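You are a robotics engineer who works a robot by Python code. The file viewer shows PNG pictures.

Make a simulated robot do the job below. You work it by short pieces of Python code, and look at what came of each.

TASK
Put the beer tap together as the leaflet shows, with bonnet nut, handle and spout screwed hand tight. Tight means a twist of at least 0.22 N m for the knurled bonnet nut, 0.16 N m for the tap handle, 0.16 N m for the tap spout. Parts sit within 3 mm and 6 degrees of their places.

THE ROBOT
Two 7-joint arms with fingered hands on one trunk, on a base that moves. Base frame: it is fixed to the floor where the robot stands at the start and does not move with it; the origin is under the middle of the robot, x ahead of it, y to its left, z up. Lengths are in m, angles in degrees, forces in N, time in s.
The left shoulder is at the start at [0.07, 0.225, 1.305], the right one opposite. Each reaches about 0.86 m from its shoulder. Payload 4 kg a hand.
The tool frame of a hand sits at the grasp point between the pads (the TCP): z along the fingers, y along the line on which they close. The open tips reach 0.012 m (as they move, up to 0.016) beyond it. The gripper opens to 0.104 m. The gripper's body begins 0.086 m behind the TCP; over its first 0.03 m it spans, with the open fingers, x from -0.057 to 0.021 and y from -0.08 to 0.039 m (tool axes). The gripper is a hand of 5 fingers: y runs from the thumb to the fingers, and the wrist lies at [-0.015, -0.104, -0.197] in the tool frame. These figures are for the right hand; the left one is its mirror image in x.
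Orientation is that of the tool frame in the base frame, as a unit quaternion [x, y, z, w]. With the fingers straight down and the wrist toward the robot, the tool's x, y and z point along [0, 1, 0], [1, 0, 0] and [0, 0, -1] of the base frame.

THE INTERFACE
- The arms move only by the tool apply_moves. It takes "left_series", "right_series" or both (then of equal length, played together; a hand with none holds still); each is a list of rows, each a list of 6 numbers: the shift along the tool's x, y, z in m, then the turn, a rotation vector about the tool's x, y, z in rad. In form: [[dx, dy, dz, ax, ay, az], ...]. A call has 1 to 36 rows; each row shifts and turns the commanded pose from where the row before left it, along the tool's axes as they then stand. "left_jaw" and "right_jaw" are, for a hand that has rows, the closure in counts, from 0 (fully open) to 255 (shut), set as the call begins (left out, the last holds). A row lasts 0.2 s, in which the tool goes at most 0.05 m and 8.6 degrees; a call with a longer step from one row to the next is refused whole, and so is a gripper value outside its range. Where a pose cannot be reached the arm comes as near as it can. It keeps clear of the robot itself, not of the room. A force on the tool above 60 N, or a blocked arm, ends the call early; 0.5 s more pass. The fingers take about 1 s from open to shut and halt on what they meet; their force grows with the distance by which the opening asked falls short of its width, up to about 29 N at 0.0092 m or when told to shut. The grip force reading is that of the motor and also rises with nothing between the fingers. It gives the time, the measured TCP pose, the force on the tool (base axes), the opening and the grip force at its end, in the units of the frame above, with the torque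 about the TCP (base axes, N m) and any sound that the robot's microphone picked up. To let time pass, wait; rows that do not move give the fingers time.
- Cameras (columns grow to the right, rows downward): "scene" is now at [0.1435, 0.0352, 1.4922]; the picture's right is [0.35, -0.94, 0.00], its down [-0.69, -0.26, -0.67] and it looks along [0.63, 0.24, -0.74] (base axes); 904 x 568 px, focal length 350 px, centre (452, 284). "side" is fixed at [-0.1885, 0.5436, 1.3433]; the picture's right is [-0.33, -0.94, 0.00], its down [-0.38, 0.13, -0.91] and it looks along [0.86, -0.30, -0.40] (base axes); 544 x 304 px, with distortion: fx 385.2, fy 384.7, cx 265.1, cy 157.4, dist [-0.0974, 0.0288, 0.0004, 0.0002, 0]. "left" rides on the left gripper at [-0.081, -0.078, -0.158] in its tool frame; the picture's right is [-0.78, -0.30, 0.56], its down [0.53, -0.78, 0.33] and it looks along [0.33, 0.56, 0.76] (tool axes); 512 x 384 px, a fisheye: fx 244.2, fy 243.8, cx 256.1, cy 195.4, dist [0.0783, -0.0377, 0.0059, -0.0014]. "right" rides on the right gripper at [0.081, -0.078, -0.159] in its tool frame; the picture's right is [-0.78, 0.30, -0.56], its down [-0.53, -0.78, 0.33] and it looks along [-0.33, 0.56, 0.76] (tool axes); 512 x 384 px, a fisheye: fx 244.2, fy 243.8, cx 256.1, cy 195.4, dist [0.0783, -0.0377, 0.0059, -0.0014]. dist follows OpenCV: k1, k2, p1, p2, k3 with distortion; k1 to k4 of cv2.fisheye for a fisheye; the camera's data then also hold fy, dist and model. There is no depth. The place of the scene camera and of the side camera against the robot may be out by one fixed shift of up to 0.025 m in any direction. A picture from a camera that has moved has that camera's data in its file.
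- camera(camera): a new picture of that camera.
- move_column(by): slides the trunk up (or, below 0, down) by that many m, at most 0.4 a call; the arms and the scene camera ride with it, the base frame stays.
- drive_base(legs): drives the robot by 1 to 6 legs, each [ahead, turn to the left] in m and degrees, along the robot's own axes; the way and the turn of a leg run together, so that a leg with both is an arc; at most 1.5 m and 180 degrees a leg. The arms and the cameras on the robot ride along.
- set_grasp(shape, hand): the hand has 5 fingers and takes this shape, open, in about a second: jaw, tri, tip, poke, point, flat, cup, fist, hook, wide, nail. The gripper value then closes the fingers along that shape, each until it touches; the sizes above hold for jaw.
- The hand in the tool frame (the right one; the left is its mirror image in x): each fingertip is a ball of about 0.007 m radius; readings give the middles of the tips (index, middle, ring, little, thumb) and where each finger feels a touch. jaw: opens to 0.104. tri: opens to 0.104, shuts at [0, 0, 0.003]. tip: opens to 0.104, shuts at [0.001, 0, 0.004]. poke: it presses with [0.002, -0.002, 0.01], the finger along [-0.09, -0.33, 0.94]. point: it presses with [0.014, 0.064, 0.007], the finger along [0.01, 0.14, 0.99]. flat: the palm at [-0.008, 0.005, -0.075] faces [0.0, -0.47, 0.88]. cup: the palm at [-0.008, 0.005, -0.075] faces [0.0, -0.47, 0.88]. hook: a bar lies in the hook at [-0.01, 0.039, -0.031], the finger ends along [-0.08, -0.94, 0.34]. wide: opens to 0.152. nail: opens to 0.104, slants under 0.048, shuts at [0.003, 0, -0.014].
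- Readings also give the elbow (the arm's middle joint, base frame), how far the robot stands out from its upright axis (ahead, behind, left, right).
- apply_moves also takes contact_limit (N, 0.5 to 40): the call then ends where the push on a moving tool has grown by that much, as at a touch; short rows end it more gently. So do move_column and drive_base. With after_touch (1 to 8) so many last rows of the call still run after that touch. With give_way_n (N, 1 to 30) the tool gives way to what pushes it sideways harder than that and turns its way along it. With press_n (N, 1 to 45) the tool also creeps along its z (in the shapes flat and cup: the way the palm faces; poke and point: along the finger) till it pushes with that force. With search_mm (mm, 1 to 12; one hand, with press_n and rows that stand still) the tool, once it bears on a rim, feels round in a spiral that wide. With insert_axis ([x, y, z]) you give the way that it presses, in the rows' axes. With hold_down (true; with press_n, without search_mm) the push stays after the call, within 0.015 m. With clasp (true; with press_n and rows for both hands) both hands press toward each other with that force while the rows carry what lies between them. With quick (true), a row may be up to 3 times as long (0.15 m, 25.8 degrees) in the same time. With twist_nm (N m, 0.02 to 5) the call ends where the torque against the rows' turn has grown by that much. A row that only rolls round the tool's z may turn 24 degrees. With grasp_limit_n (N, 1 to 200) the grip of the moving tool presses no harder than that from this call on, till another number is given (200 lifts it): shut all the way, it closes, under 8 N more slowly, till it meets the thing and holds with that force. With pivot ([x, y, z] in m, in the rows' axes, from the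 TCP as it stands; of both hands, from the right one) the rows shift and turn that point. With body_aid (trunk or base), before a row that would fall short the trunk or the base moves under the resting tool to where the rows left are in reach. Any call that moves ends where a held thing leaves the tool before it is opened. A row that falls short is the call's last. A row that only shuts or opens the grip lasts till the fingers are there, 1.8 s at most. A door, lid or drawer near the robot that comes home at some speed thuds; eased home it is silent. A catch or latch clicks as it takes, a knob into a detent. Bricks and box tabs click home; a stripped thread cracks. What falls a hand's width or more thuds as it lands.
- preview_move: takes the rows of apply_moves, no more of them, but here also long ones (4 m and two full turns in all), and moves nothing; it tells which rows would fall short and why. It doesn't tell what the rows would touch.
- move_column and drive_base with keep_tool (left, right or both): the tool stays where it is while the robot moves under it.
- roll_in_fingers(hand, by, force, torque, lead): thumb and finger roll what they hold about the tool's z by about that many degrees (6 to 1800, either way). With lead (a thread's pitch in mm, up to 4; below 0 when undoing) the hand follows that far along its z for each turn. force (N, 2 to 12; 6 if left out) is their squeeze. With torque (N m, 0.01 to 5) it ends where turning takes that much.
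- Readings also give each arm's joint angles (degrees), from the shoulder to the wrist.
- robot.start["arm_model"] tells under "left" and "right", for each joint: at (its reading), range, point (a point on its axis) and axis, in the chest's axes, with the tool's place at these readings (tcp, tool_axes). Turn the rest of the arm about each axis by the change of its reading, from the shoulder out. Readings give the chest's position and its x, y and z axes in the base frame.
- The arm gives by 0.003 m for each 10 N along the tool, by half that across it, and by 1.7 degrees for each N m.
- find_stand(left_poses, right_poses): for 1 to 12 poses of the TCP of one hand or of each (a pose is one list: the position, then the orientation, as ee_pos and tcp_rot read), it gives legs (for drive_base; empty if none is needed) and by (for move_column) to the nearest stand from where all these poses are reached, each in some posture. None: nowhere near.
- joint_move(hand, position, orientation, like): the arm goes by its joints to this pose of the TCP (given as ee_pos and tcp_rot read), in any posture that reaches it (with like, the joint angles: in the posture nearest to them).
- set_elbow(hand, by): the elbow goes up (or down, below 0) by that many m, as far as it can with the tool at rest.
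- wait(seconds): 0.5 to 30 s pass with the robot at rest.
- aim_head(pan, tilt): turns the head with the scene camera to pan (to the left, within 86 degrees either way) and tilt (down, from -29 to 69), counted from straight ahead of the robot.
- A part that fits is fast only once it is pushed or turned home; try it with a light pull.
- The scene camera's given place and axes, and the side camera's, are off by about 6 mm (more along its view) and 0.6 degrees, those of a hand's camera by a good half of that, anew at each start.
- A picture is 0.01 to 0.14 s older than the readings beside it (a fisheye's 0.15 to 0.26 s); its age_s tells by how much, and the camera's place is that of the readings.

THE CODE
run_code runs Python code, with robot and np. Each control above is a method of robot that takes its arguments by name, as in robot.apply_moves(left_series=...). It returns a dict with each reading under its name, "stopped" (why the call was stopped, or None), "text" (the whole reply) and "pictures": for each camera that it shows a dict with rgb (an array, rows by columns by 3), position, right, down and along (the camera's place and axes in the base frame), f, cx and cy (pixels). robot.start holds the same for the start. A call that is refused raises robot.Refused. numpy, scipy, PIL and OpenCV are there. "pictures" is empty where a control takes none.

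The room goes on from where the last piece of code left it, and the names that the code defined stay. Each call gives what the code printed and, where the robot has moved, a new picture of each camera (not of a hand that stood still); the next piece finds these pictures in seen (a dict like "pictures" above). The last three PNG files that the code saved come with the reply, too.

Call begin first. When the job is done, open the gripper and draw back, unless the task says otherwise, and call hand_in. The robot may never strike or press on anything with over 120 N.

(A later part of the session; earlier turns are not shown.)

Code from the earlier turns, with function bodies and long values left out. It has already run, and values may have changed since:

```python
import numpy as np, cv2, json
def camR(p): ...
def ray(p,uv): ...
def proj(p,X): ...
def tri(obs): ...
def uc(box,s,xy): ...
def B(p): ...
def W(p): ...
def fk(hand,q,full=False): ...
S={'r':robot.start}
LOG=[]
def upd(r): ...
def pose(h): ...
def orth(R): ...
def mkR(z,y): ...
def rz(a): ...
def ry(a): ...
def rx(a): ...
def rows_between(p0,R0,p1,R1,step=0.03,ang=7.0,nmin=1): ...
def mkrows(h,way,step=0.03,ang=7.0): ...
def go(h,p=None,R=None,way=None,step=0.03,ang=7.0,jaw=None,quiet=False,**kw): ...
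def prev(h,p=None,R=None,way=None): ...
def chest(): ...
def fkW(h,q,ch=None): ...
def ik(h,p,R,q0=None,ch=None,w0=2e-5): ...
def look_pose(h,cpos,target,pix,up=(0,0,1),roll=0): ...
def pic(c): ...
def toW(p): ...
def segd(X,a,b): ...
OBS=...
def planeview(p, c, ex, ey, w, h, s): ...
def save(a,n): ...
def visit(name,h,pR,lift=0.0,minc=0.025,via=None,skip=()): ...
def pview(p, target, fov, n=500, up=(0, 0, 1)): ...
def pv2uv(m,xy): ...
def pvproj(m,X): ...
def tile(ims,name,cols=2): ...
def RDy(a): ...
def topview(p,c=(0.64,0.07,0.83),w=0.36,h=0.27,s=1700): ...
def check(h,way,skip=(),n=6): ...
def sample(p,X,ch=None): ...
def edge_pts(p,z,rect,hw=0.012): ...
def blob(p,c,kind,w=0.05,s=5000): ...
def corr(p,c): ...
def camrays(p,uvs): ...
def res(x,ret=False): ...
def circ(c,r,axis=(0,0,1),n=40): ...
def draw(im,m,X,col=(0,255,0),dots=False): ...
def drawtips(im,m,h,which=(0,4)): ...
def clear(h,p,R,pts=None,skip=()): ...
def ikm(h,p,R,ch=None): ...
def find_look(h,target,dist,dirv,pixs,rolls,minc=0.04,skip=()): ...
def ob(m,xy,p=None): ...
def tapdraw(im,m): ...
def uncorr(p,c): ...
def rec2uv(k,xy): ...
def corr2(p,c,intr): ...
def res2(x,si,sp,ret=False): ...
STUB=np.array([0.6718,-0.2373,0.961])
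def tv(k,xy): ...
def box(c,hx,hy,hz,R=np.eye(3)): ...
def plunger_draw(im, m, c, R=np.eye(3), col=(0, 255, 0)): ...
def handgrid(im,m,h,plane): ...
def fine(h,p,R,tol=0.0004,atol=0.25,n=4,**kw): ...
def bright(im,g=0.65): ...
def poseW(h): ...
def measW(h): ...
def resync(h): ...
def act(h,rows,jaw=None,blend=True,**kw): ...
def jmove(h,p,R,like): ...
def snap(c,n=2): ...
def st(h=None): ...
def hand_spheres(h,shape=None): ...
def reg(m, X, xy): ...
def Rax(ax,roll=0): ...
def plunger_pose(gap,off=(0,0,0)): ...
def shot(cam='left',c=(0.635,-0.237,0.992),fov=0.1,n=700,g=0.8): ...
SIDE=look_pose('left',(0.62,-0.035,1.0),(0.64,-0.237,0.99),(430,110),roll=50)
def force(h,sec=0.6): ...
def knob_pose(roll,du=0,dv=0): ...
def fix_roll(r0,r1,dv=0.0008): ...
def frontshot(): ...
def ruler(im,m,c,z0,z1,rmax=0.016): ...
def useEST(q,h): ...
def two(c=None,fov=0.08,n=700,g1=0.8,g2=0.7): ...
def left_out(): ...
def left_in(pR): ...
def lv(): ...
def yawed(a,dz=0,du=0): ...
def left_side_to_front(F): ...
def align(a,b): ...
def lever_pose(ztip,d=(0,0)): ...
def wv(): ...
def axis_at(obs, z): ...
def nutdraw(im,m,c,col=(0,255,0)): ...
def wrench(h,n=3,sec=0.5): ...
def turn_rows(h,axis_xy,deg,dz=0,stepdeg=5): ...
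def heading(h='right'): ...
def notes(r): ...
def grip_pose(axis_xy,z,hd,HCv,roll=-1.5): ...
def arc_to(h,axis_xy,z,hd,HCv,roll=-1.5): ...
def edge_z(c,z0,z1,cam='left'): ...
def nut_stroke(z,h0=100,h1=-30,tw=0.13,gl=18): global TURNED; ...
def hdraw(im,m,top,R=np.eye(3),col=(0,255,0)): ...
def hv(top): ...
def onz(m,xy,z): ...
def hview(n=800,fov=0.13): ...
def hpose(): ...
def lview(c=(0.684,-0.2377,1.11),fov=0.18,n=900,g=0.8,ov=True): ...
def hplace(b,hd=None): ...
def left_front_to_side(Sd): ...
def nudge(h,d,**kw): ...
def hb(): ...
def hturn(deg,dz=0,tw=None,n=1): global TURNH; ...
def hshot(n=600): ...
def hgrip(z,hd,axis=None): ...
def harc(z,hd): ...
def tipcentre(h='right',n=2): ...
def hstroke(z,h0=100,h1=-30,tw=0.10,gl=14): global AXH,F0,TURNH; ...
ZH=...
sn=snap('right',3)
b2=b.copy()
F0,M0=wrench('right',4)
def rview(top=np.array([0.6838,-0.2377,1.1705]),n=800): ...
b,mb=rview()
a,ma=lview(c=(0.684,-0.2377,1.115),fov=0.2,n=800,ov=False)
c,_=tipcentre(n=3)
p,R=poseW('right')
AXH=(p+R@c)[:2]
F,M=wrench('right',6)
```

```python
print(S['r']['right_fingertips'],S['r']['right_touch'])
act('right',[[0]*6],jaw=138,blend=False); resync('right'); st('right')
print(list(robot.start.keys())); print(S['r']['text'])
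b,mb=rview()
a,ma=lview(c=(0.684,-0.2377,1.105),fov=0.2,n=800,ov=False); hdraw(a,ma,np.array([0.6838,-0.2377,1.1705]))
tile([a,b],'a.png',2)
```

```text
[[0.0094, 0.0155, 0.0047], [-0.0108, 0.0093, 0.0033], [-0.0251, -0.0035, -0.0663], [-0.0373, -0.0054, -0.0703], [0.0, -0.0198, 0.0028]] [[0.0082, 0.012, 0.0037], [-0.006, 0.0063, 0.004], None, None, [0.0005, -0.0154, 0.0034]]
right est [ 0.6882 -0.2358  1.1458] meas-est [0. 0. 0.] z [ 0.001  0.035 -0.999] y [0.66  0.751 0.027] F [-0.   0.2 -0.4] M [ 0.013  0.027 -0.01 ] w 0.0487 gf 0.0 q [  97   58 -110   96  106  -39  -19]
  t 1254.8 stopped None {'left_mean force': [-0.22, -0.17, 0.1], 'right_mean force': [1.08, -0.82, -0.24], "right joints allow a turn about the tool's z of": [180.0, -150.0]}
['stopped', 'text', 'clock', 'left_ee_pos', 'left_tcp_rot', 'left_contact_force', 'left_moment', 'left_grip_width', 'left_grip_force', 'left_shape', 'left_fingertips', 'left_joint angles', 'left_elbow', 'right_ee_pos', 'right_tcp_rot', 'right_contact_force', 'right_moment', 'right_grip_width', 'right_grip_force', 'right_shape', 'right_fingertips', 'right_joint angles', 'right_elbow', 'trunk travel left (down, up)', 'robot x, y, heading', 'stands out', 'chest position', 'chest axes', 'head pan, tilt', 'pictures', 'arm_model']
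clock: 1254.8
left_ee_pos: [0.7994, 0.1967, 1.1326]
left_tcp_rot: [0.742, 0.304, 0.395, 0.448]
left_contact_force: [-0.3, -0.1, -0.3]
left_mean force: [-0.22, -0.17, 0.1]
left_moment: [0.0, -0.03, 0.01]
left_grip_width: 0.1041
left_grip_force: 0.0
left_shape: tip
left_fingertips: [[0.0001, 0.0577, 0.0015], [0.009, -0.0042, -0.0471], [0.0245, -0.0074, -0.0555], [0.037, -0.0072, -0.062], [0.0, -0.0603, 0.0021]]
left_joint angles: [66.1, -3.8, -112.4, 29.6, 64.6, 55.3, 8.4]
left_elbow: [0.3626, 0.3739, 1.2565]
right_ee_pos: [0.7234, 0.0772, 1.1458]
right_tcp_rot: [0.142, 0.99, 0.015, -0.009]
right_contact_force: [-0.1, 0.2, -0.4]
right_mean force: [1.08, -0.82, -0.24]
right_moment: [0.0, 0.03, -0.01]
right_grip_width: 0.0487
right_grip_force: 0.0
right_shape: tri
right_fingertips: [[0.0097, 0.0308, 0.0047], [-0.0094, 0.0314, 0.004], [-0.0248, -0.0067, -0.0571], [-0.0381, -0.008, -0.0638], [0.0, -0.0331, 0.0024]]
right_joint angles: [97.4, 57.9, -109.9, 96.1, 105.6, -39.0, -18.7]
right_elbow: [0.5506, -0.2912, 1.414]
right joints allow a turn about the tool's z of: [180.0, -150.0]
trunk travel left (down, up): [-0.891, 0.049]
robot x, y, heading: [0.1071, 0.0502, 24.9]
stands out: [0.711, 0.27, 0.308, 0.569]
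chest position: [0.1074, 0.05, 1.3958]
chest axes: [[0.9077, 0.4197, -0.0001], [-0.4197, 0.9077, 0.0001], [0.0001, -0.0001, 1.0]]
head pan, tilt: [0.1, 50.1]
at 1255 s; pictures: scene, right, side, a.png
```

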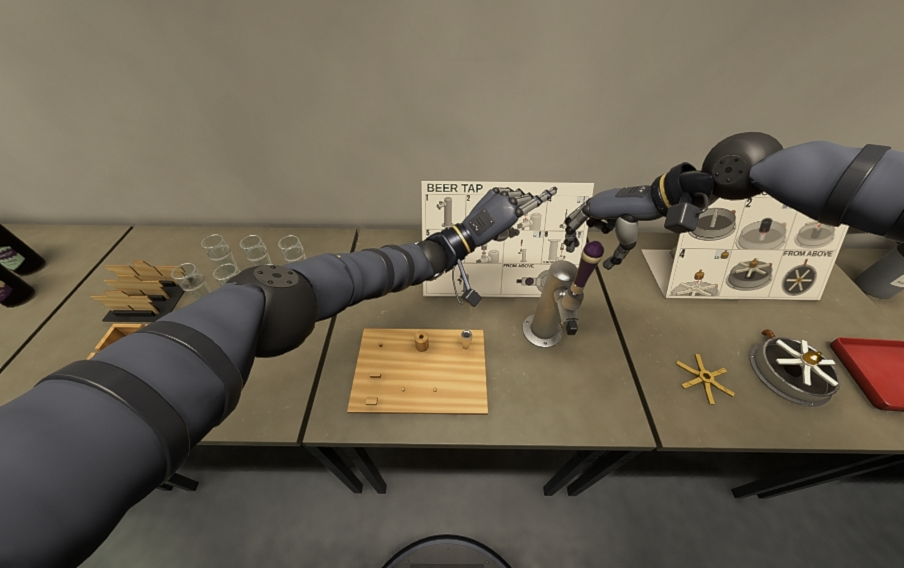

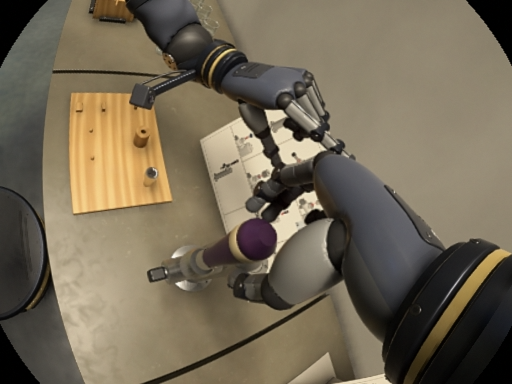

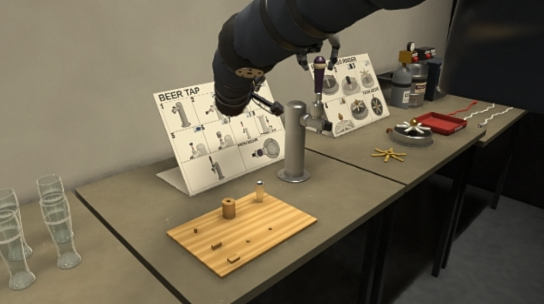

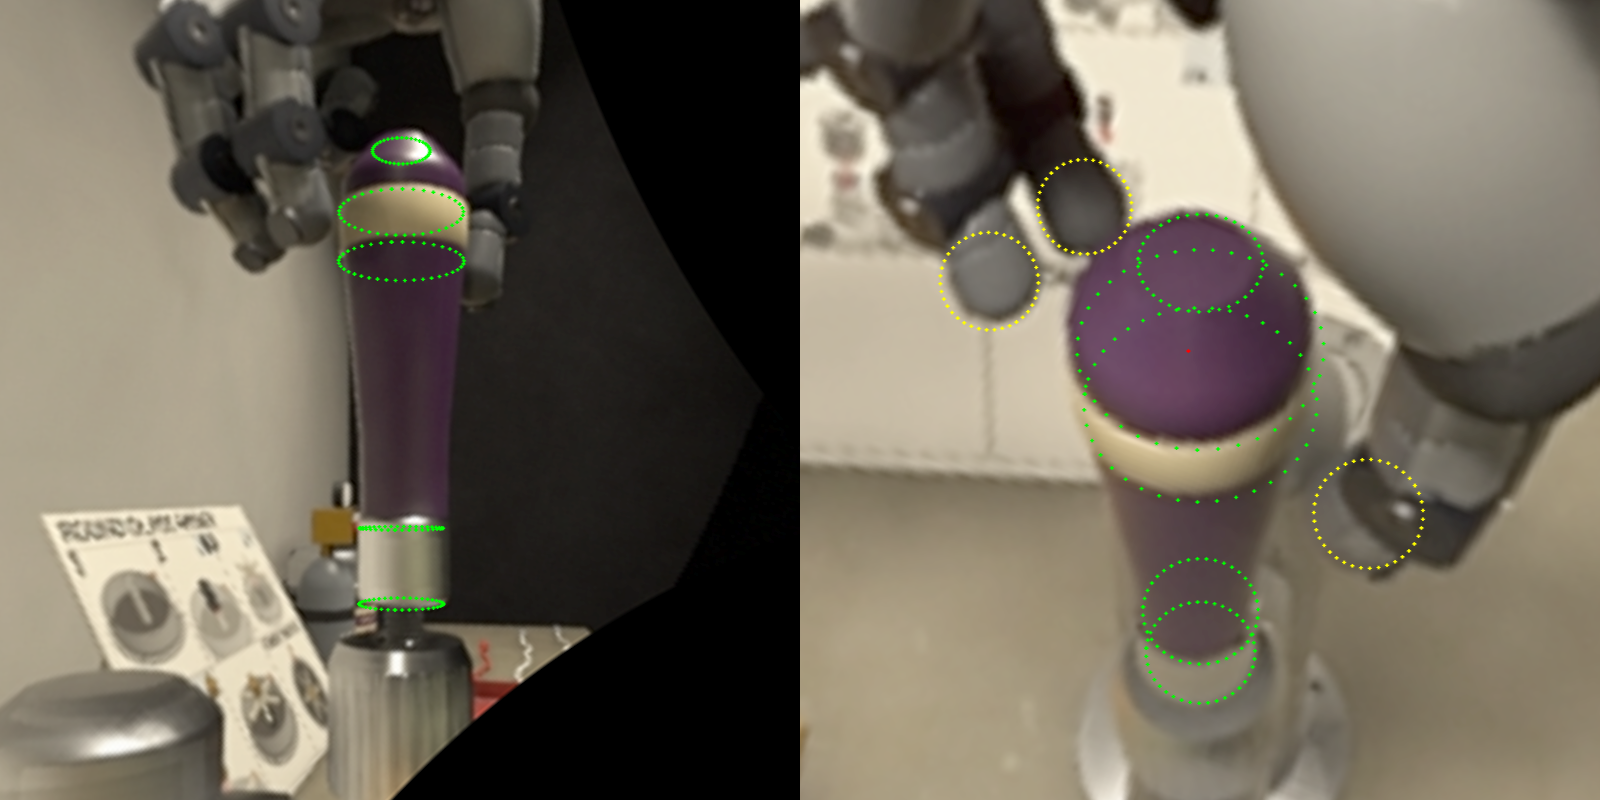

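```python
from collections import Counter
ks=Counter(k for r in LOG for k in r if k not in robot.start); print(ks)
for r in LOG:
    for l in r['text'].split('\n'):
        if any(w in l.lower() for w in ('sound','crack','click','thud','heard','micro')): print(r['clock'],l)
for r in LOG:
    if 1150<r['clock']<1255:
        print(r['clock'],'wait' if 'left_mean force' in r and "right joints allow a turn about the tool's z of" not in r else 'MOVE',W(r['right_moment'])[2].round(2),W(r['right_contact_force']).round(1),r['right_grip_width'],r['right_grip_force'],end=' | ')
        if len(LOG) and "right joints allow a turn about the tool's z of" in r: print()
```

```text
Counter({'right_touch': 633, 'left_mean force': 599, 'right_mean force': 599, "right joints allow a turn about the tool's z of": 364, "left joints allow a turn about the tool's z of": 31, 'stopped in row 4 (right hand)': 2, 'stopped in row 3 (right hand)': 1, 'stopped in row 17 (right hand)': 1, 'stopped in row 13 (right hand)': 1, 'stopped in row 6 (right hand)': 1})
1150.6 MOVE 0.05 [-1.   0.6  0. ] 0.0202 20.3 | 
1151.1 wait 0.0 [-0.5  0.3  0.3] 0.0202 20.1 | 1151.6 wait 0.02 [-0.4  0.5  0.3] 0.0202 20.4 | 1152.1 wait 0.0 [-1.4  0.8 -0.3] 0.0202 20.0 | 1152.8 MOVE -0.02 [ 0.2 -0.8  0.7] 0.02 19.7 | 
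1153.3 wait -0.02 [0.1 1.1 0.1] 0.0196 20.3 | 1153.8 wait -0.01 [ 0.7 -0.3  0.5] 0.0196 20.2 | 1154.3 wait 0.06 [ 0.1  0.4 -0.4] 0.0198 19.0 | 1155.6 MOVE 0.01 [0.8 0.8 0.4] 0.0195 19.8 | 
1156.1 wait 0.0 [1.3 1.5 0.2] 0.0195 19.8 | 1156.6 wait 0.02 [ 0.1  0.5 -0.8] 0.0195 20.0 | 1157.1 wait 0.01 [ 0.5  1.  -0.5] 0.0195 20.1 | 1157.9 MOVE 0.06 [ 0.9  1.5 -0.5] 0.0194 19.8 | 
1158.4 wait 0.03 [ 0.1  1.6 -1.7] 0.0194 20.5 | 1158.9 wait 0.06 [ 0.6  0.5 -1.2] 0.0194 20.0 | 1159.4 wait 0.03 [-0.3  0.5 -1.3] 0.0194 20.1 | 1160.1 MOVE 0.1 [-0.   0.9 -1.9] 0.0193 20.5 | 
1160.6 wait 0.1 [ 0.6  0.3 -1.5] 0.0193 19.9 | 1161.1 wait 0.05 [ 0.   0.  -1.2] 0.0193 19.5 | 1161.8 wait 0.04 [-0.3  1.1 -1.8] 0.0193 20.3 | 1162.6 MOVE 0.19 [ 0.2 -0.2  0. ] 0.0197 20.1 | 
1163.1 wait 0.13 [ 0.5  0.6 -0.6] 0.0198 20.0 | 1163.6 wait 0.12 [0.2 0.5 0.6] 0.0198 20.0 | 1164.1 wait 0.14 [0.4 0.4 0. ] 0.0198 20.0 | 1165.2 MOVE 0.14 [1.5 0.9 0.4] 0.02 20.2 | 
1165.7 wait 0.12 [-0.6  2.  -0.3] 0.0194 20.0 | 1166.3 wait 0.1 [-0.1  1.5 -0.2] 0.0192 19.9 | 1167.2 wait 0.16 [ 0.9 -0.2 -0.8] 0.0192 20.5 | 1167.8 wait 0.06 [0.7 2.1 0.1] 0.0194 19.9 | 1168.4 wait 0.06 [ 0.4  1.6 -0.2] 0.0194 20.0 | 1169.0 MOVE 0.13 [-0.5  1.3  0. ] 0.0193 20.1 | 
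1169.6 wait 0.11 [-0.4  1.3  0.5] 0.0193 20.3 | 1170.1 wait 0.09 [-0.1  1.6 -0.6] 0.0193 19.9 | 1170.6 wait 0.11 [-0.1  1.4  0.2] 0.0193 20.1 | 1171.3 wait 0.13 [ 0.5 -0.2 -0.9] 0.0191 19.8 | 1171.8 wait 0.12 [-0.2  0.5  0. ] 0.019 20.0 | 1172.4 MOVE 0.19 [-0.1  2.7 -1.2] 0.0189 20.4 | 
1173.3 wait 0.19 [ 0.7  2.7 -0.2] 0.0189 20.4 | 1174.2 wait 0.15 [ 0.5  2.7 -1. ] 0.0189 20.1 | 1175.0 wait 0.16 [-0.1  0.6 -0.6] 0.0202 20.1 | 1175.9 wait 0.18 [ 1.3  0.4 -1.1] 0.0202 19.3 | 1176.8 wait 0.16 [ 0.2  1.2 -0.2] 0.0202 20.7 | 1177.9 MOVE 0.16 [ 1.7  2.5 -0.6] 0.0207 19.8 | 
1178.4 wait 0.11 [0.4 1.  0.7] 0.0201 20.0 | 1179.0 wait 0.12 [0.4 0.9 0.6] 0.0201 19.9 | 1179.7 wait 0.1 [ 1.5  0.6 -0.4] 0.0203 19.7 | 1180.4 wait 0.09 [ 2.3 -0.1 -0.2] 0.0203 19.7 | 1180.9 wait 0.08 [ 1.  -0.   0.7] 0.0199 19.9 | 1181.8 MOVE 0.12 [ 0.9 -0.3  0.3] 0.0198 19.8 | 
1182.3 wait 0.09 [ 1.2 -0.3 -0.8] 0.0198 19.9 | 1182.9 wait 0.12 [ 1.  -0.4  0.3] 0.0197 20.0 | 1183.5 wait 0.09 [ 1.6 -1.3  0.4] 0.0197 20.2 | 1184.5 wait 0.07 [ 1.5 -0.3  0.4] 0.0196 20.0 | 1185.0 wait 0.05 [ 1.2 -2.3  0.2] 0.0192 20.0 | 1185.7 MOVE 0.13 [ 1.7 -3.1 -0.6] 0.0192 19.9 | 
1186.6 wait 0.08 [ 0.7 -1.9 -1.1] 0.0186 19.9 | 1187.5 wait 0.1 [ 0.3 -2.9  0. ] 0.0183 20.3 | 1188.5 wait 0.07 [ 0.7 -2.3 -0.4] 0.0191 20.4 | 1189.3 wait 0.06 [ 0.5 -2.4  0.2] 0.0181 20.0 | 1189.8 wait 0.08 [ 0.6 -2.4  0.2] 0.0181 20.1 | 1190.4 MOVE 0.08 [ 0.3 -2.   0.5] 0.018 20.0 | 
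1191.3 wait 0.11 [ 1.4 -1.5 -0.9] 0.018 19.8 | 1191.9 wait 0.08 [ 1.2 -3.1  0. ] 0.018 19.6 | 1192.4 wait 0.11 [ 0.6 -2.   0.1] 0.018 20.3 | 1192.9 wait 0.14 [ 0.2 -2.3 -0.4] 0.0185 20.1 | 1193.4 wait 0.1 [ 1.6 -2.7 -0.7] 0.0185 20.3 | 1194.0 MOVE 0.16 [ 0.9 -2.   1. ] 0.0184 20.2 | 
1194.7 wait 0.13 [ 1.5 -3.4  0.3] 0.0184 19.8 | 1195.4 wait 0.09 [ 1.  -2.8 -0.1] 0.0184 19.8 | 1196.0 wait 0.1 [ 1.7 -1.7  0.6] 0.0184 19.9 | 1197.0 wait 0.1 [ 1.9 -3.4 -0.7] 0.0184 19.5 | 1197.5 wait 0.08 [ 0.9 -2.6  0. ] 0.0184 19.9 | 1198.2 MOVE 0.15 [-0.4 -3.9  0.3] 0.0184 20.1 | 
1198.7 wait 0.15 [ 0.7 -2.8 -0.4] 0.0184 19.7 | 1199.3 wait 0.13 [ 0.8 -3.8 -0.3] 0.0189 20.3 | 1200.0 wait 0.12 [-0.4 -3.9  0.8] 0.0188 20.1 | 1200.9 wait 0.11 [ 0.4 -5.7  0.4] 0.0188 19.9 | 1201.5 wait 0.09 [ 0.8 -4.8 -0.5] 0.0187 20.2 | 1202.1 MOVE 0.16 [ 0.6 -3.4 -0.4] 0.0184 19.7 | 
1203.0 wait 0.1 [-0.8 -4.5  0.1] 0.0181 20.0 | 1203.5 wait 0.09 [-0.1 -4.6  0.6] 0.0181 19.9 | 1204.3 wait 0.11 [ 0.7 -5.1 -0.2] 0.0181 19.7 | 1204.8 wait 0.14 [-0.1 -5.4 -0.2] 0.0181 20.0 | 1205.5 wait 0.11 [ 0.1 -4.2 -0.6] 0.0181 20.2 | 1206.0 wait 0.14 [ 0.4 -5.5  0.2] 0.0181 19.6 | 1206.7 wait 0.1 [-0.2 -5.1  0.3] 0.018 20.5 | 1207.3 wait 0.09 [ 0.  -5.  -0.1] 0.018 20.6 | 1207.9 wait 0.06 [ 0.6 -5.4 -0.5] 0.0181 20.0 | 1208.9 wait 0.08 [ 0.6 -5.6  0.4] 0.0176 20.2 | 1209.9 wait -0.02 [ 1.2 -5.3  0.1] 0.0182 19.6 | 1210.8 wait 0.17 [ 0.6 -4.4  0.4] 0.0182 20.0 | 1211.7 wait 0.12 [ 0.5 -4.6 -0.9] 0.0186 20.2 | 1212.8 MOVE 0.11 [-0.5 -3.3  0.2] 0.0186 19.6 | 
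1213.9 MOVE 0.06 [ 0.4 -3.8  0.3] 0.0187 20.2 | 
1214.8 wait -0.02 [-0.9 -4.   0. ] 0.0179 20.0 | 1218.0 MOVE 0.03 [-0.5  0.7  0.1] 0.0488 0.0 | 
1221.5 MOVE 0.01 [-0.3 -0.5  1.2] 0.0488 0.0 | 
1222.0 wait -0.01 [0.3 0.3 0.1] 0.0488 0.2 | 1222.5 wait 0.0 [ 0.6 -0.3  0.2] 0.0488 0.1 | 1223.0 wait 0.0 [0.4 0.7 0. ] 0.0488 0.0 | 1223.5 wait 0.0 [-0.   0.4 -0.5] 0.0488 0.0 | 1225.0 MOVE 0.04 [0.3 0.3 0.4] 0.0234 3.8 | 
1225.5 wait 0.01 [0.4 0.1 0.3] 0.0219 8.8 | 1226.0 wait -0.03 [-1.2  0.5  0.3] 0.0205 7.7 | 1226.9 MOVE -0.03 [-0.5 -1.   0.1] 0.0164 28.6 | 
1227.4 wait -0.01 [-1.3 -0.9 -0.1] 0.0162 20.1 | 1227.9 wait -0.04 [-0.6 -0.7  0.4] 0.0167 20.3 | 1228.5 wait -0.03 [-0.5 -0.3 -0.1] 0.0167 20.3 | 1229.1 wait 0.01 [-0.7 -0.6  0.8] 0.0167 20.4 | 1229.7 MOVE 0.05 [-1.6  0.1  0.5] 0.0167 29.0 | 
1230.2 wait 0.08 [-1.5 -1.5 -0.2] 0.0153 28.8 | 1230.7 wait 0.06 [-0.2 -0.7  0.6] 0.015 29.5 | 1231.4 MOVE 0.08 [-0.2 -1.   0.8] 0.0143 28.8 | 
1231.9 wait 0.14 [ 0.4 -1.5  0.8] 0.0147 27.4 | 1232.4 wait 0.21 [-0.3 -2.2  0.4] 0.0154 29.1 | 1233.1 MOVE 0.17 [-0.2 -2.8  0.9] 0.0147 28.7 | 
1233.6 wait 0.16 [-0.2 -1.4  0.2] 0.0147 28.9 | 1234.5 wait 0.12 [-0.2 -2.5  0. ] 0.0148 29.3 | 1235.6 MOVE 0.17 [-0.1 -2.3  0.4] 0.0148 29.4 | 
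1236.5 wait 0.02 [ 1.1 -1.6 -0.2] 0.014 29.1 | 1237.4 wait 0.19 [-0.4 -0.5 -0.3] 0.0147 28.8 | 1238.2 MOVE 0.2 [ 0.9 -0.5  0.4] 0.0147 29.2 | 
1238.8 wait 0.14 [ 0.9 -0.2  0.2] 0.0148 28.8 | 1239.7 wait 0.14 [ 0.3 -0.7 -0.1] 0.0148 28.8 | 1240.5 MOVE 0.13 [ 1.7 -1.6 -0.1] 0.0144 28.8 | 
1241.3 wait -0.03 [ 2.5 -2.   0.3] 0.0135 29.1 | 1242.2 wait 0.19 [ 0.5 -2.9 -0.1] 0.0136 28.9 | 1243.2 MOVE 0.15 [ 2.6 -4.   0.4] 0.0133 29.3 | 
1244.1 wait 0.14 [ 2.  -2.9  0.3] 0.0133 28.8 | 1245.1 wait 0.13 [ 2.8 -3.1 -0.3] 0.0132 28.8 | 1246.0 MOVE 0.13 [ 1.6 -4.1 -0.4] 0.0138 28.8 | 
1246.9 wait 0.1 [ 2.1 -3.7 -0.7] 0.0137 29.4 | 1247.7 wait 0.12 [ 2.7 -5.   0. ] 0.0133 29.0 | 1248.6 wait 0.15 [ 3.1 -4.5 -0.6] 0.0133 29.3 | 1249.1 wait 0.04 [ 3.9 -6.3  0.3] 0.0131 28.5 | 1250.0 wait 0.09 [ 5.4 -7.7  0.2] 0.0124 28.8 | 1251.0 wait 0.15 [ 4.  -6.3 -0.1] 0.0127 29.0 | 1251.9 wait 0.06 [ 4.5 -5.4 -0.9] 0.0125 29.4 | 1252.5 wait 0.19 [ 4.2 -5.3 -0.5] 0.0127 28.4 | 1254.8 MOVE -0.01 [-0.   0.2 -0.4] 0.0487 0.0 |
at 1255 s; pictures: none, as the robot has not moved
```

```python
AXH=np.array([0.6842,-0.2372]); HC2=np.array([0.0,-0.001,0.0033]); RHg=RDy(0)@rx(-1.5); ZB=1.146
go('right',way=harc(ZB,70),ang=7,quiet=False); F0,M0=wrench('right',3); print(F0,M0)
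act('right',[[0]*6]*2,jaw=255,grasp_limit_n=25,blend=False); F,M=wrench('right',2); c,_=tipcentre(n=2); print((F-F0).round(1),M.round(3),c,S['r']['right_grip_force'],S['r']['right_touch'])
p,R=poseW('right'); AXH=(p+R@np.r_[0.5*c[0],c[1],c[2]])[:2]; a0=heading()
r=act('right',turn_rows('right',AXH,-24,stepdeg=2),twist_nm=0.20,blend=False)
print(r['stopped'],notes(r),'turned',a0-np.degrees(np.arctan2(measW('right')[1][1,1],measW('right')[1][0,1])),'Mz',W(r['right_moment']).round(3),'F',W(r['right_contact_force']).round(1))
for i in range(3):
    r=upd(robot.wait(seconds=0.5)); print(W(r['right_moment']).round(3),W(r['right_mean force']).round(1),np.array(r['right_fingertips'])[[0,1,4],:2].tolist())
act('right',[[0]*6],jaw=138,blend=False); resync('right'); st('right')
```

```text
right est [ 0.6831 -0.2348  1.15  ] meas-est [-1.2  1.3  0.6] z [ 0.01   0.022 -1.   ] y [0.346 0.938 0.024] F [ 0.3  0.7 -0.2] M [-0.027  0.013 -0.01 ] w 0.0476 gf 0.0 q [  92   56 -101   88  120  -51  -49]
  t 1256.5 stopped None {"right joints allow a turn about the tool's z of": [200.0, -130.0]}
[-0.2311 -0.1644  0.25  ] [-0.0107  0.0087  0.0033]
[-0.1 -0.7 -0.2] [-0.011  0.011  0.015] [-0.0029 -0.0019  0.0041] 23.3 [[0.0074, 0.0102, 0.0027], [-0.0066, 0.0128, 0.0036], None, None, [0.0005, -0.0163, 0.0029]]
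stopped in row 5 (right hand): the torque grew by the amount asked; the commanded pose is now the measured one [] turned 7.984827181831072 Mz [-0.018 -0.014  0.16 ] F [-0.8  0.8 -0.5]
[ 0.028 -0.035  0.18 ] [-0.7 -0.3 -0.2] [[0.0078, 0.0142], [-0.0099, 0.0167], [0.0004, -0.02]]
[0.04  0.015 0.16 ] [-0.9  0.  -0.1] [[0.0078, 0.0142], [-0.0107, 0.017], [0.001, -0.02]]
[0.04  0.015 0.12 ] [-1.4  0.1  0.1] [[0.007, 0.013], [-0.0107, 0.017], [0.001, -0.02]]
right est [ 0.6813 -0.2341  1.1482] meas-est [0. 0. 0.] z [ 0.009  0.018 -1.   ] y [0.478 0.878 0.02 ] F [ 0.3  1.1 -0.5] M [ 0.027 -0.013  0.01 ] w 0.0481 gf 0.1 q [  95   57 -105   93  115  -46  -38]
  t 1268.2 stopped None {'left_mean force': [0.12, 0.22, 0.01], 'right_mean force': [-0.68, 0.17, -0.54], "right joints allow a turn about the tool's z of": [190.0, -140.0]}
at 1268 s; pictures: scene, right, side
```

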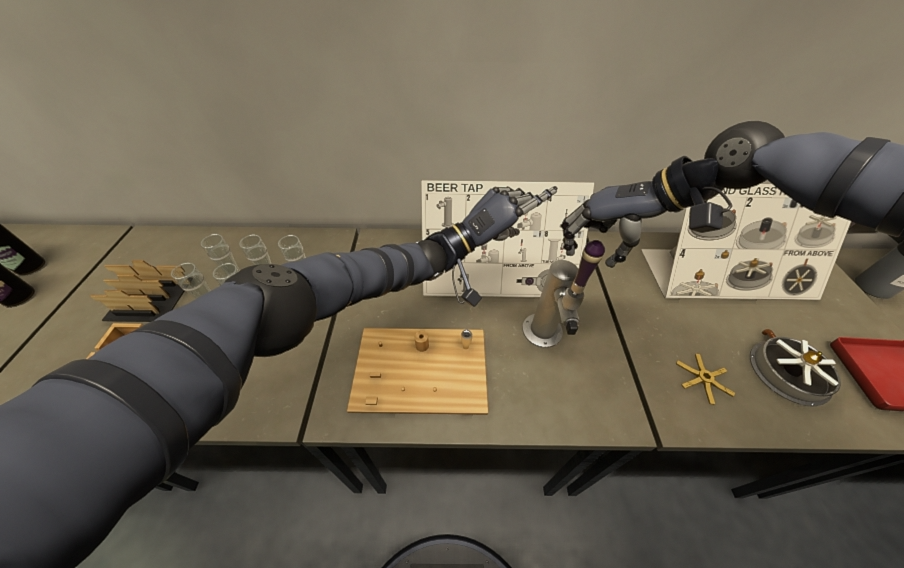

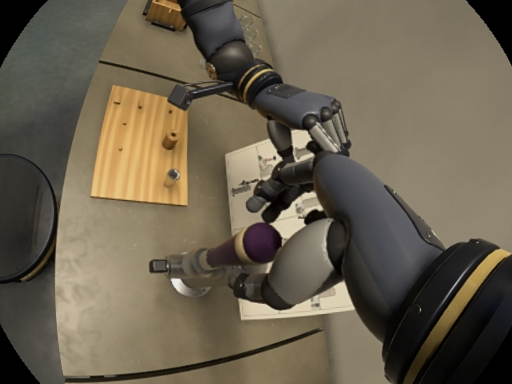

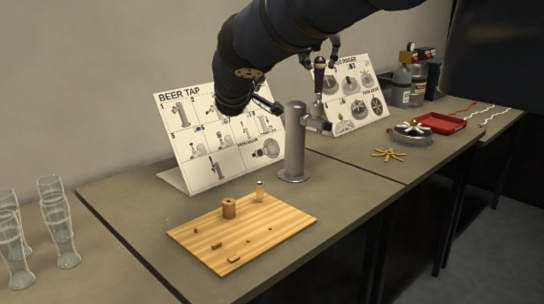

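```python
AXH=np.array([0.6842,-0.2372])
go('right',way=harc(ZB,66),ang=7,quiet=False); F0,M0=wrench('right',3); print(F0,M0)
act('right',[[0]*6]*2,jaw=255,grasp_limit_n=26,blend=False); F,M=wrench('right',2); c,_=tipcentre(n=2); print((F-F0).round(1),M.round(3),c,S['r']['right_grip_force'],S['r']['right_touch'])
p,R=poseW('right'); AXH=(p+R@np.r_[0.5*c[0],c[1],c[2]])[:2]; a0=heading()
r=act('right',turn_rows('right',AXH,-20,stepdeg=2),twist_nm=0.235,blend=False)
print(r['stopped'],notes(r),'turned',a0-np.degrees(np.arctan2(measW('right')[1][1,1],measW('right')[1][0,1])),'Mz',W(r['right_moment']).round(3),'F',W(r['right_contact_force']).round(1))
for i in range(3):
    r=upd(robot.wait(seconds=0.5)); print(W(r['right_moment']).round(3),W(r['right_mean force']).round(1),np.array(r['right_fingertips'])[[0,1,4],:2].tolist())
act('right',[[0]*6],jaw=138,blend=False); resync('right'); st('right')
a,ma=lview(c=(0.684,-0.2377,1.105),fov=0.2,n=800,ov=False); hdraw(a,ma,np.array([0.6838,-0.2377,1.1705]))
tile([a,hshot(800)],'a.png',2)
```

```text
right est [ 0.6841 -0.2368  1.1499] meas-est [-0.4 -0.4  0.5] z [ 0.011  0.026 -1.   ] y [0.404 0.915 0.028] F [-1.  -0.2  0.1] M [-0.015  0.04  -0.01 ] w 0.0481 gf 0.2 q [  93   56 -103   89  119  -50  -46]
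  t 1269.1 stopped None {"right joints allow a turn about the tool's z of": [200.0, -140.0]}
[-0.0103 -0.0062  0.0833] [-0.0032  0.0089  0.02  ]
[-0.1 -0.2 -0.3] [-0.018  0.008 -0.035] [ 0.0013 -0.0006  0.0033] 26.0 [[0.0079, 0.013, 0.0032], [-0.0057, 0.0117, 0.0029], None, None, [0.001, -0.0161, 0.0019]]
stopped in row 10 (right hand): the torque grew by the amount asked; the commanded pose is now the measured one [] turned 15.672984791703634 Mz [-0.008 -0.018  0.23 ] F [ 0.4 -0.3 -0.1]
[-0.022 -0.023  0.21 ] [0.6 0.3 0.1] [[0.0077, 0.0151], [-0.0079, 0.0158], [0.002, -0.0211]]
[-0.008 -0.04   0.16 ] [ 0.4 -0.2 -0. ] [[0.0077, 0.0151], [-0.0079, 0.0158], [0.002, -0.0211]]
[-0.018  0.008  0.14 ] [0.7 0.1 0.1] [[0.0094, 0.0163], [-0.0079, 0.0158], [0.002, -0.0211]]
right est [ 0.684  -0.2368  1.1504] meas-est [0. 0. 0.] z [ 0.017  0.023 -1.   ] y [0.642 0.766 0.028] F [-0.5  0.6  0.9] M [-0.013 -0.027  0.01 ] w 0.0479 gf 0.1 q [  97   59 -109   97  105  -40  -20]
  t 1282.0 stopped None {'left_mean force': [-0.02, 0.16, -0.1], 'right_mean force': [0.06, 0.07, -0.73], "right joints allow a turn about the tool's z of": [180.0, -150.0]}
at 1283 s; pictures: scene, right, side, a.png
```

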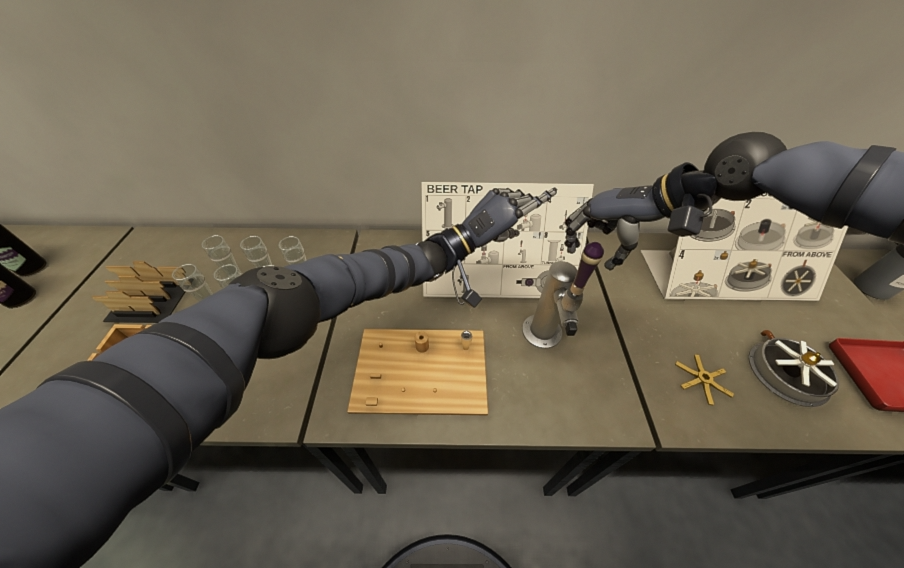

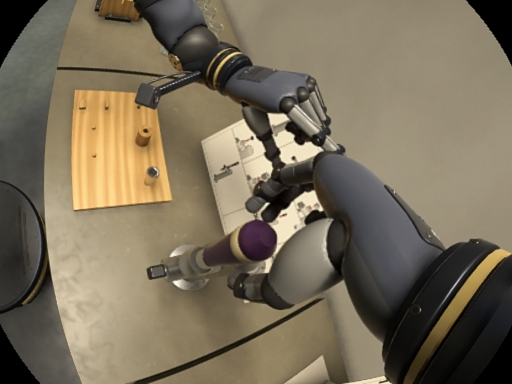

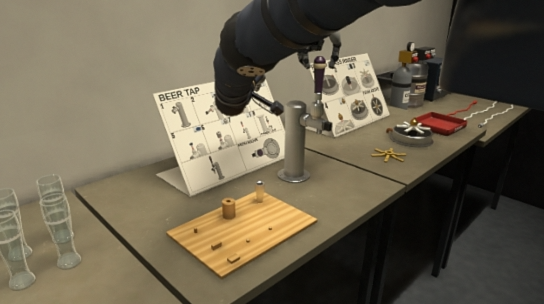

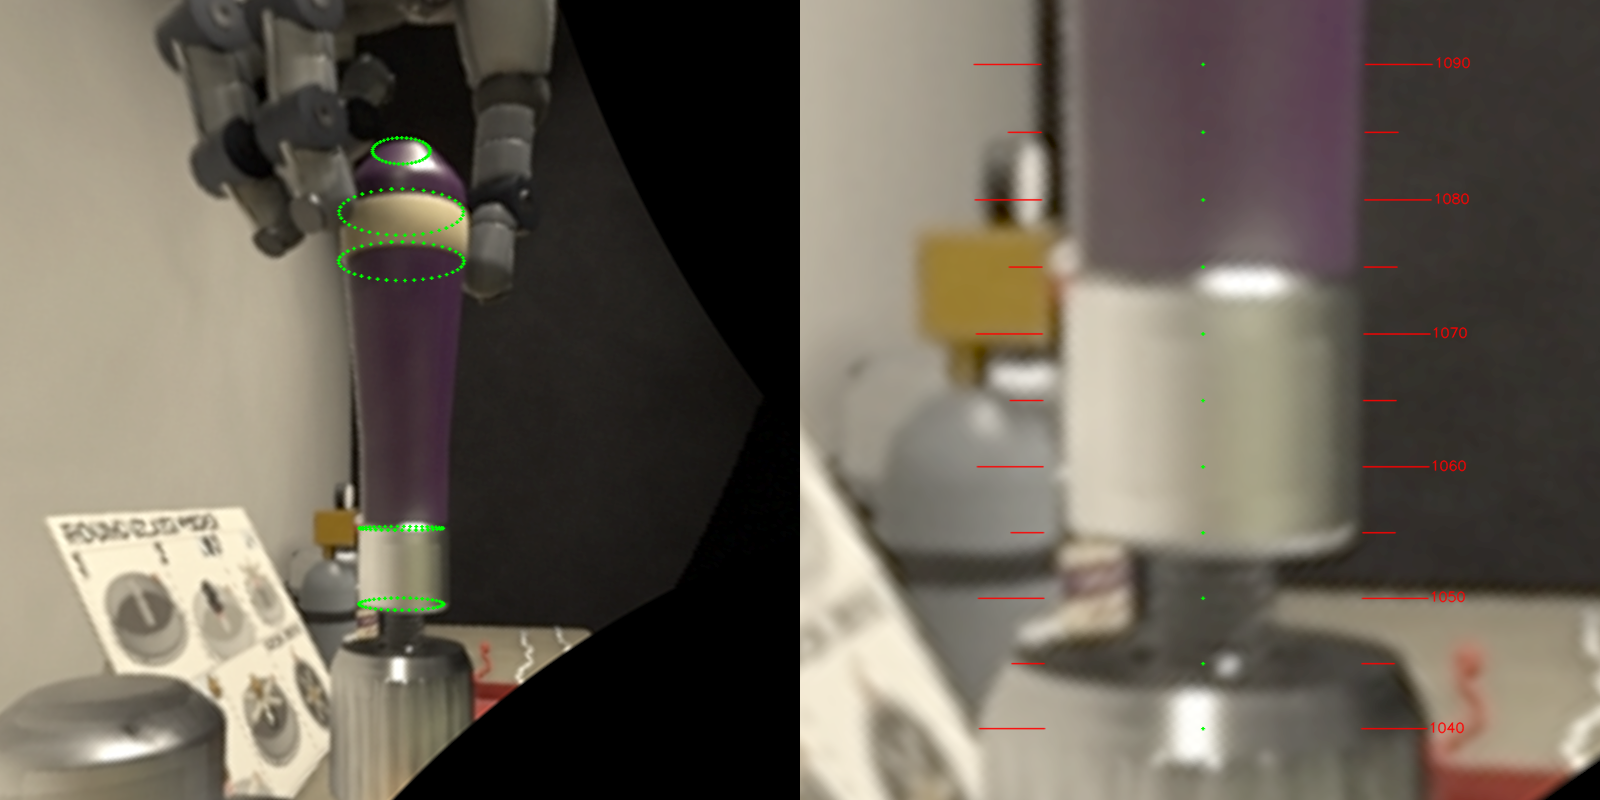

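```python
p,R=poseW('right'); go('right',p+[0,0,0.06],None,step=0.015,quiet=True)
OBS['handle']=((0.684,-0.2377,1.06),(0.684,-0.2377,1.156),0.016)
way=[(np.array([0.60,-0.36,1.22]),None)]
if check('right',way)>0.015: go('right',way=way)
SIDE6=look_pose('left',(0.655,-0.06,0.955),(0.672,-0.2373,0.96),(425,120),roll=50)
print(SIDE6[0],SIDE[0],ikm('left',*SIDE6)[:2],clear('left',*SIDE6))
if check('left',[SIDE6])>0.02:
    go('left',*SIDE6); force('left')
    a,ma=shot('left',(0.672,-0.2373,0.975),0.10,900,0.7); b=a.copy(); ruler(b,ma,STUB,0.94,1.0,0.012); tapdraw(b,ma)
    tile([a,b],'a.png')
```

```text
clearance {'handle': 0.031, 'other': 0.091, 'stem': 0.127, 'neck': 0.152} reach ok
right est [ 0.599  -0.3594  1.2204] meas-est [-1.2  0.7  0.4] z [ 0.018  0.024 -1.   ] y [0.642 0.766 0.03 ] F [-0.5 -0.9  0.4] M [ 0.005 -0.013  0.03 ] w 0.0479 gf 0.1 q [ 104   83 -103  106  112  -57  -34]
  t 1285.9 stopped None {"right joints allow a turn about the tool's z of": [180.0, -150.0]}
[ 0.8015 -0.1805  1.0031] [ 0.7718 -0.1524  1.0383] (array([ 50.5157, -14.6337, -66.6365,   7.2283,   7.3734,  55.0833,  16.2684]), 0.0475060392105098) {'column': 0.021, 'faucet': 0.064, 'spout': 0.071, 'lever': 0.076}
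clearance {'column': 0.021, 'faucet': 0.064, 'spout': 0.071, 'lever': 0.076} left hand would fall short: row 1, 2 (row 1: the arm is stretched; short by 0.042 m and 1.0 degrees; the last pose is in reach with the trunk moved by -0.25 m; with body_aid the robot looks for a place from which the rows are in reach)
left fingertips at the last pose, as now bent (base frame): [[0.809, 0.149, 1.056], [0.769, 0.206, 1.019], [0.77, 0.223, 1.024], [0.771, 0.236, 1.029], [0.799, 0.2, 0.951]]
at 1286 s; pictures: scene, right, side
```

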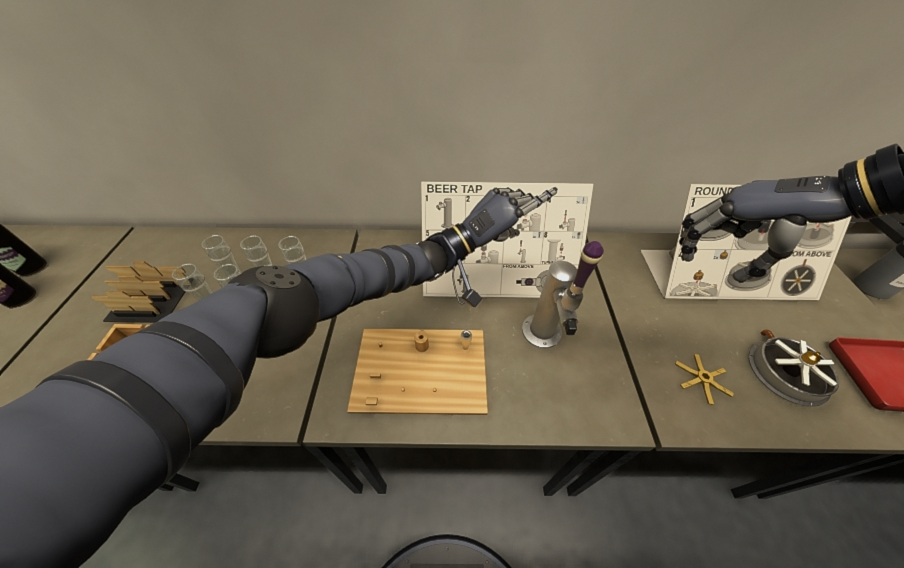

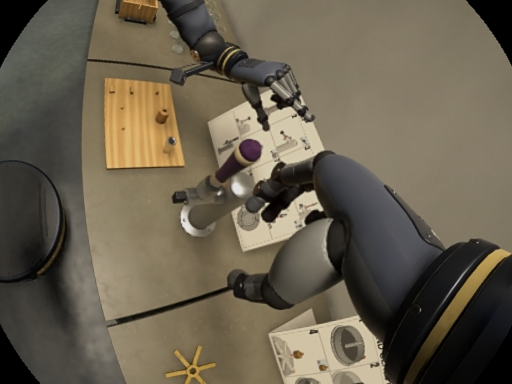

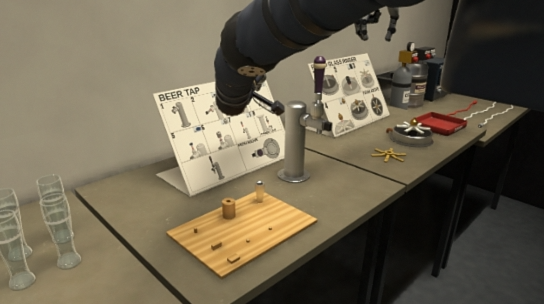

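```python
def RS(phi,pitch=0,roll=0):
    z=rz(phi)@np.array([np.cos(np.radians(pitch)),0,-np.sin(np.radians(pitch))]); y=rz(phi)@np.array([0,-1,0.0]); return mkR(z,y)@rz(roll)
print(RS(0,15))
ch0=chest()
for dz in (-0.1,-0.2,-0.3):
    ch=(ch0[0]+np.array([0,0,dz]),)+tuple(ch0[1:])
    print('chest',ch[0])
    for pitch in (12,):
        q=np.array([20,20,-20,90,0,0,0.])
        for phi in (50,30,10,-10,-30,-45):
            q,e,pts=ik('right',np.r_[STUB[:2],0.958],RS(phi,pitch),q,ch)
            if phi==50: q50=q
            print('  ',pitch,phi,round(e,4),q.round().astype(int).tolist(),'elbow',pts[3].round(2),'wrist',pts[5].round(2))
        q=q50
        for phi in (70,90,110):
            q,e,pts=ik('right',np.r_[STUB[:2],0.958],RS(phi,pitch),q,ch)
            print('  ',pitch,phi,round(e,4),q.round().astype(int).tolist(),'elbow',pts[3].round(2),'wrist',pts[5].round(2))
    for phi in (30,50):
        q,e,pts=ik('right',np.array([0.7055,-0.0435,0.853]),RS(phi,15),q50,ch); print('  pick',phi,round(e,4),q.round().astype(int).tolist(),'elbow',pts[3].round(2),'wrist',pts[5].round(2))
```

```text
[[ 0.2588  0.      0.9659]
 [ 0.     -1.      0.    ]
 [ 0.9659  0.     -0.2588]]
chest [0.117  0.0004 1.2976]
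   12 50 0.0 [-9, 19, 1, 103, 54, -15, 47] elbow [ 0.16 -0.33  0.99] wrist [ 0.47 -0.32  0.98]
   12 30 0.0 [-9, -14, 15, 108, 27, -18, 44] elbow [ 0.15 -0.15  0.98] wrist [ 0.45 -0.25  0.98]
   12 10 0.0001 [-10, -20, 6, 105, -71, -20, 136] elbow [ 0.15 -0.11  0.99] wrist [ 0.46 -0.17  0.98]
   12 -10 0.0 [-4, -20, -3, 96, -95, -50, 160] elbow [ 0.19 -0.11  0.99] wrist [ 0.5  -0.1   0.98]
   12 -30 0.0 [8, -20, -8, 81, -98, -78, 169] elbow [ 0.25 -0.11  0.99] wrist [ 0.55 -0.05  0.98]
   12 -45 0.0149 [19, -17, -13, 70, -90, -99, 169] elbow [ 0.31 -0.13  1.01] wrist [ 0.6  -0.03  1.  ]
   12 70 0.0 [-1, 19, 9, 91, 91, -42, 8] elbow [ 0.2  -0.34  0.99] wrist [ 0.51 -0.39  0.98]
   12 90 0.0 [12, 24, 7, 74, 101, -65, -4] elbow [ 0.27 -0.36  1.01] wrist [ 0.57 -0.43  0.98]
   12 110 0.0 [30, 25, 0, 49, 103, -87, -15] elbow [ 0.35 -0.37  1.05] wrist [ 0.64 -0.46  0.98]
  pick 30 0.0046 [1, -8, -21, 76, -90, -30, 169] elbow [ 0.21 -0.17  0.97] wrist [ 0.49 -0.05  0.9 ]
  pick 50 0.0 [0, -6, -10, 77, 40, -1, 34] elbow [ 0.21 -0.19  0.97] wrist [ 0.5  -0.13  0.89]
chest [0.117  0.0004 1.1976]
   12 50 0.0 [-5, 10, 12, 118, 42, -39, 55] elbow [ 0.18 -0.28  0.87] wrist [ 0.47 -0.32  0.98]
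   12 30 0.0 [-5, -18, 15, 123, 12, -36, 56] elbow [ 0.18 -0.13  0.88] wrist [ 0.45 -0.25  0.98]
   12 10 0.0 [-7, -20, 2, 121, -48, -35, 108] elbow [ 0.17 -0.11  0.89] wrist [ 0.46 -0.17  0.98]
   12 -10 0.0 [-1, -20, -8, 111, -83, -56, 139] elbow [ 0.2  -0.11  0.89] wrist [ 0.5  -0.1   0.98]
   12 -30 0.0 [10, -20, -13, 95, -95, -82, 151] elbow [ 0.26 -0.11  0.9 ] wrist [ 0.55 -0.05  0.98]
   12 -45 0.0 [21, -20, -12, 81, -97, -100, 158] elbow [ 0.32 -0.11  0.92] wrist [ 0.61 -0.02  0.98]
   12 70 0.0 [2, 18, 15, 106, 75, -51, 31] elbow [ 0.22 -0.33  0.89] wrist [ 0.51 -0.39  0.98]
   12 90 0.0 [14, 23, 13, 89, 92, -70, 15] elbow [ 0.28 -0.36  0.91] wrist [ 0.57 -0.43  0.98]
   12 110 0.0 [29, 25, 7, 68, 98, -90, 4] elbow [ 0.35 -0.37  0.95] wrist [ 0.64 -0.46  0.98]
  pick 30 0.0001 [-5, -20, -12, 95, -68, -23, 130] elbow [ 0.18 -0.11  0.89] wrist [ 0.48 -0.05  0.89]
  pick 50 0.0 [-3, -17, -2, 98, 19, -21, 44] elbow [ 0.19 -0.13  0.88] wrist [ 0.5  -0.13  0.89]
chest [0.117  0.0004 1.0976]
   12 50 0.0 [6, 8, 16, 128, 35, -59, 64] elbow [ 0.24 -0.28  0.78] wrist [ 0.47 -0.32  0.98]
   12 30 0.0 [5, -12, 11, 134, 0, -57, 69] elbow [ 0.24 -0.16  0.78] wrist [ 0.45 -0.25  0.98]
   12 10 0.0 [3, -20, -2, 131, -42, -53, 94] elbow [ 0.23 -0.11  0.79] wrist [ 0.46 -0.17  0.98]
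   12 -10 0.0 [8, -20, -12, 120, -76, -67, 120] elbow [ 0.25 -0.11  0.8 ] wrist [ 0.5  -0.1   0.98]
   12 -30 0.0 [18, -20, -16, 105, -92, -87, 134] elbow [ 0.3  -0.11  0.81] wrist [ 0.55 -0.05  0.98]
   12 -45 0.0 [28, -20, -15, 90, -98, -103, 141] elbow [ 0.35 -0.11  0.83] wrist [ 0.61 -0.02  0.98]
   12 70 0.0 [12, 16, 20, 115, 65, -66, 47] elbow [ 0.27 -0.32  0.79] wrist [ 0.51 -0.39  0.98]
   12 90 0.0 [22, 20, 19, 98, 84, -80, 32] elbow [ 0.32 -0.35  0.82] wrist [ 0.57 -0.43  0.98]
   12 110 0.0 [35, 23, 14, 78, 93, -96, 19] elbow [ 0.37 -0.36  0.86] wrist [ 0.64 -0.46  0.98]
  pick 30 0.0 [-2, -20, -18, 109, -50, -38, 107] elbow [ 0.2  -0.11  0.79] wrist [ 0.48 -0.05  0.89]
  pick 50 0.0 [0, -19, -5, 112, 4, -38, 58] elbow [ 0.21 -0.12  0.79] wrist [ 0.5  -0.13  0.89]
at 1286 s; pictures: none, as the robot has not moved
```

```python
p0,R0=poseW('left'); way=[(p0+[-0.03,0.10,0.05],None),(np.array([0.66,0.12,1.26]),None)]
assert check('left',way)>0.03; go('left',way=way,quiet=True)
for h in ('left','right'):
    p,R=poseW(h); print(h,clear(h,p-[0,0,0.16],R,skip=('other',)))
r=upd(robot.move_column(by=-0.16)); resync('left'); resync('right'); st(); print(chest()[0])
c=find_look('left',(0.672,-0.2373,0.958),0.18,(-0.05,1,0.03),[(425,120),(400,80),(440,200),(350,70)],[20,35,50,65],minc=0.03)
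```

```text
clearance {'column': 0.107, 'handle': 0.111, 'faucet': 0.141, 'neck': 0.153} reach ok
left {'glasses': 0.16, 'lever': 0.198, 'peg': 0.21, 'table': 0.211}
right {'handle': 0.08, 'neck': 0.089, 'stem': 0.093, 'knob': 0.096}
left est [0.6568 0.1194 1.1006] meas-est [0. 0. 0.] z [ 0.599 -0.748 -0.286] y [-0.087 -0.416  0.905] F [ 0.2  0.7 -0.2] M [-0.008 -0.018  0.   ] w 0.1041 gf 0.1 q [  85   62 -115  106   58   49   -1]
right est [ 0.5978 -0.3566  1.0614] meas-est [0. 0. 0.] z [ 0.017  0.023 -1.   ] y [0.642 0.766 0.028] F [ 0.2  0.8 -0.1] M [-0.018 -0.014  0.01 ] w 0.0479 gf 0.1 q [ 105   83 -104  106  112  -57  -34]
  t 1291.4 stopped None {}
[ 0.1171 -0.0011  1.2416]
at 1291 s; pictures: scene, right, left, side
```

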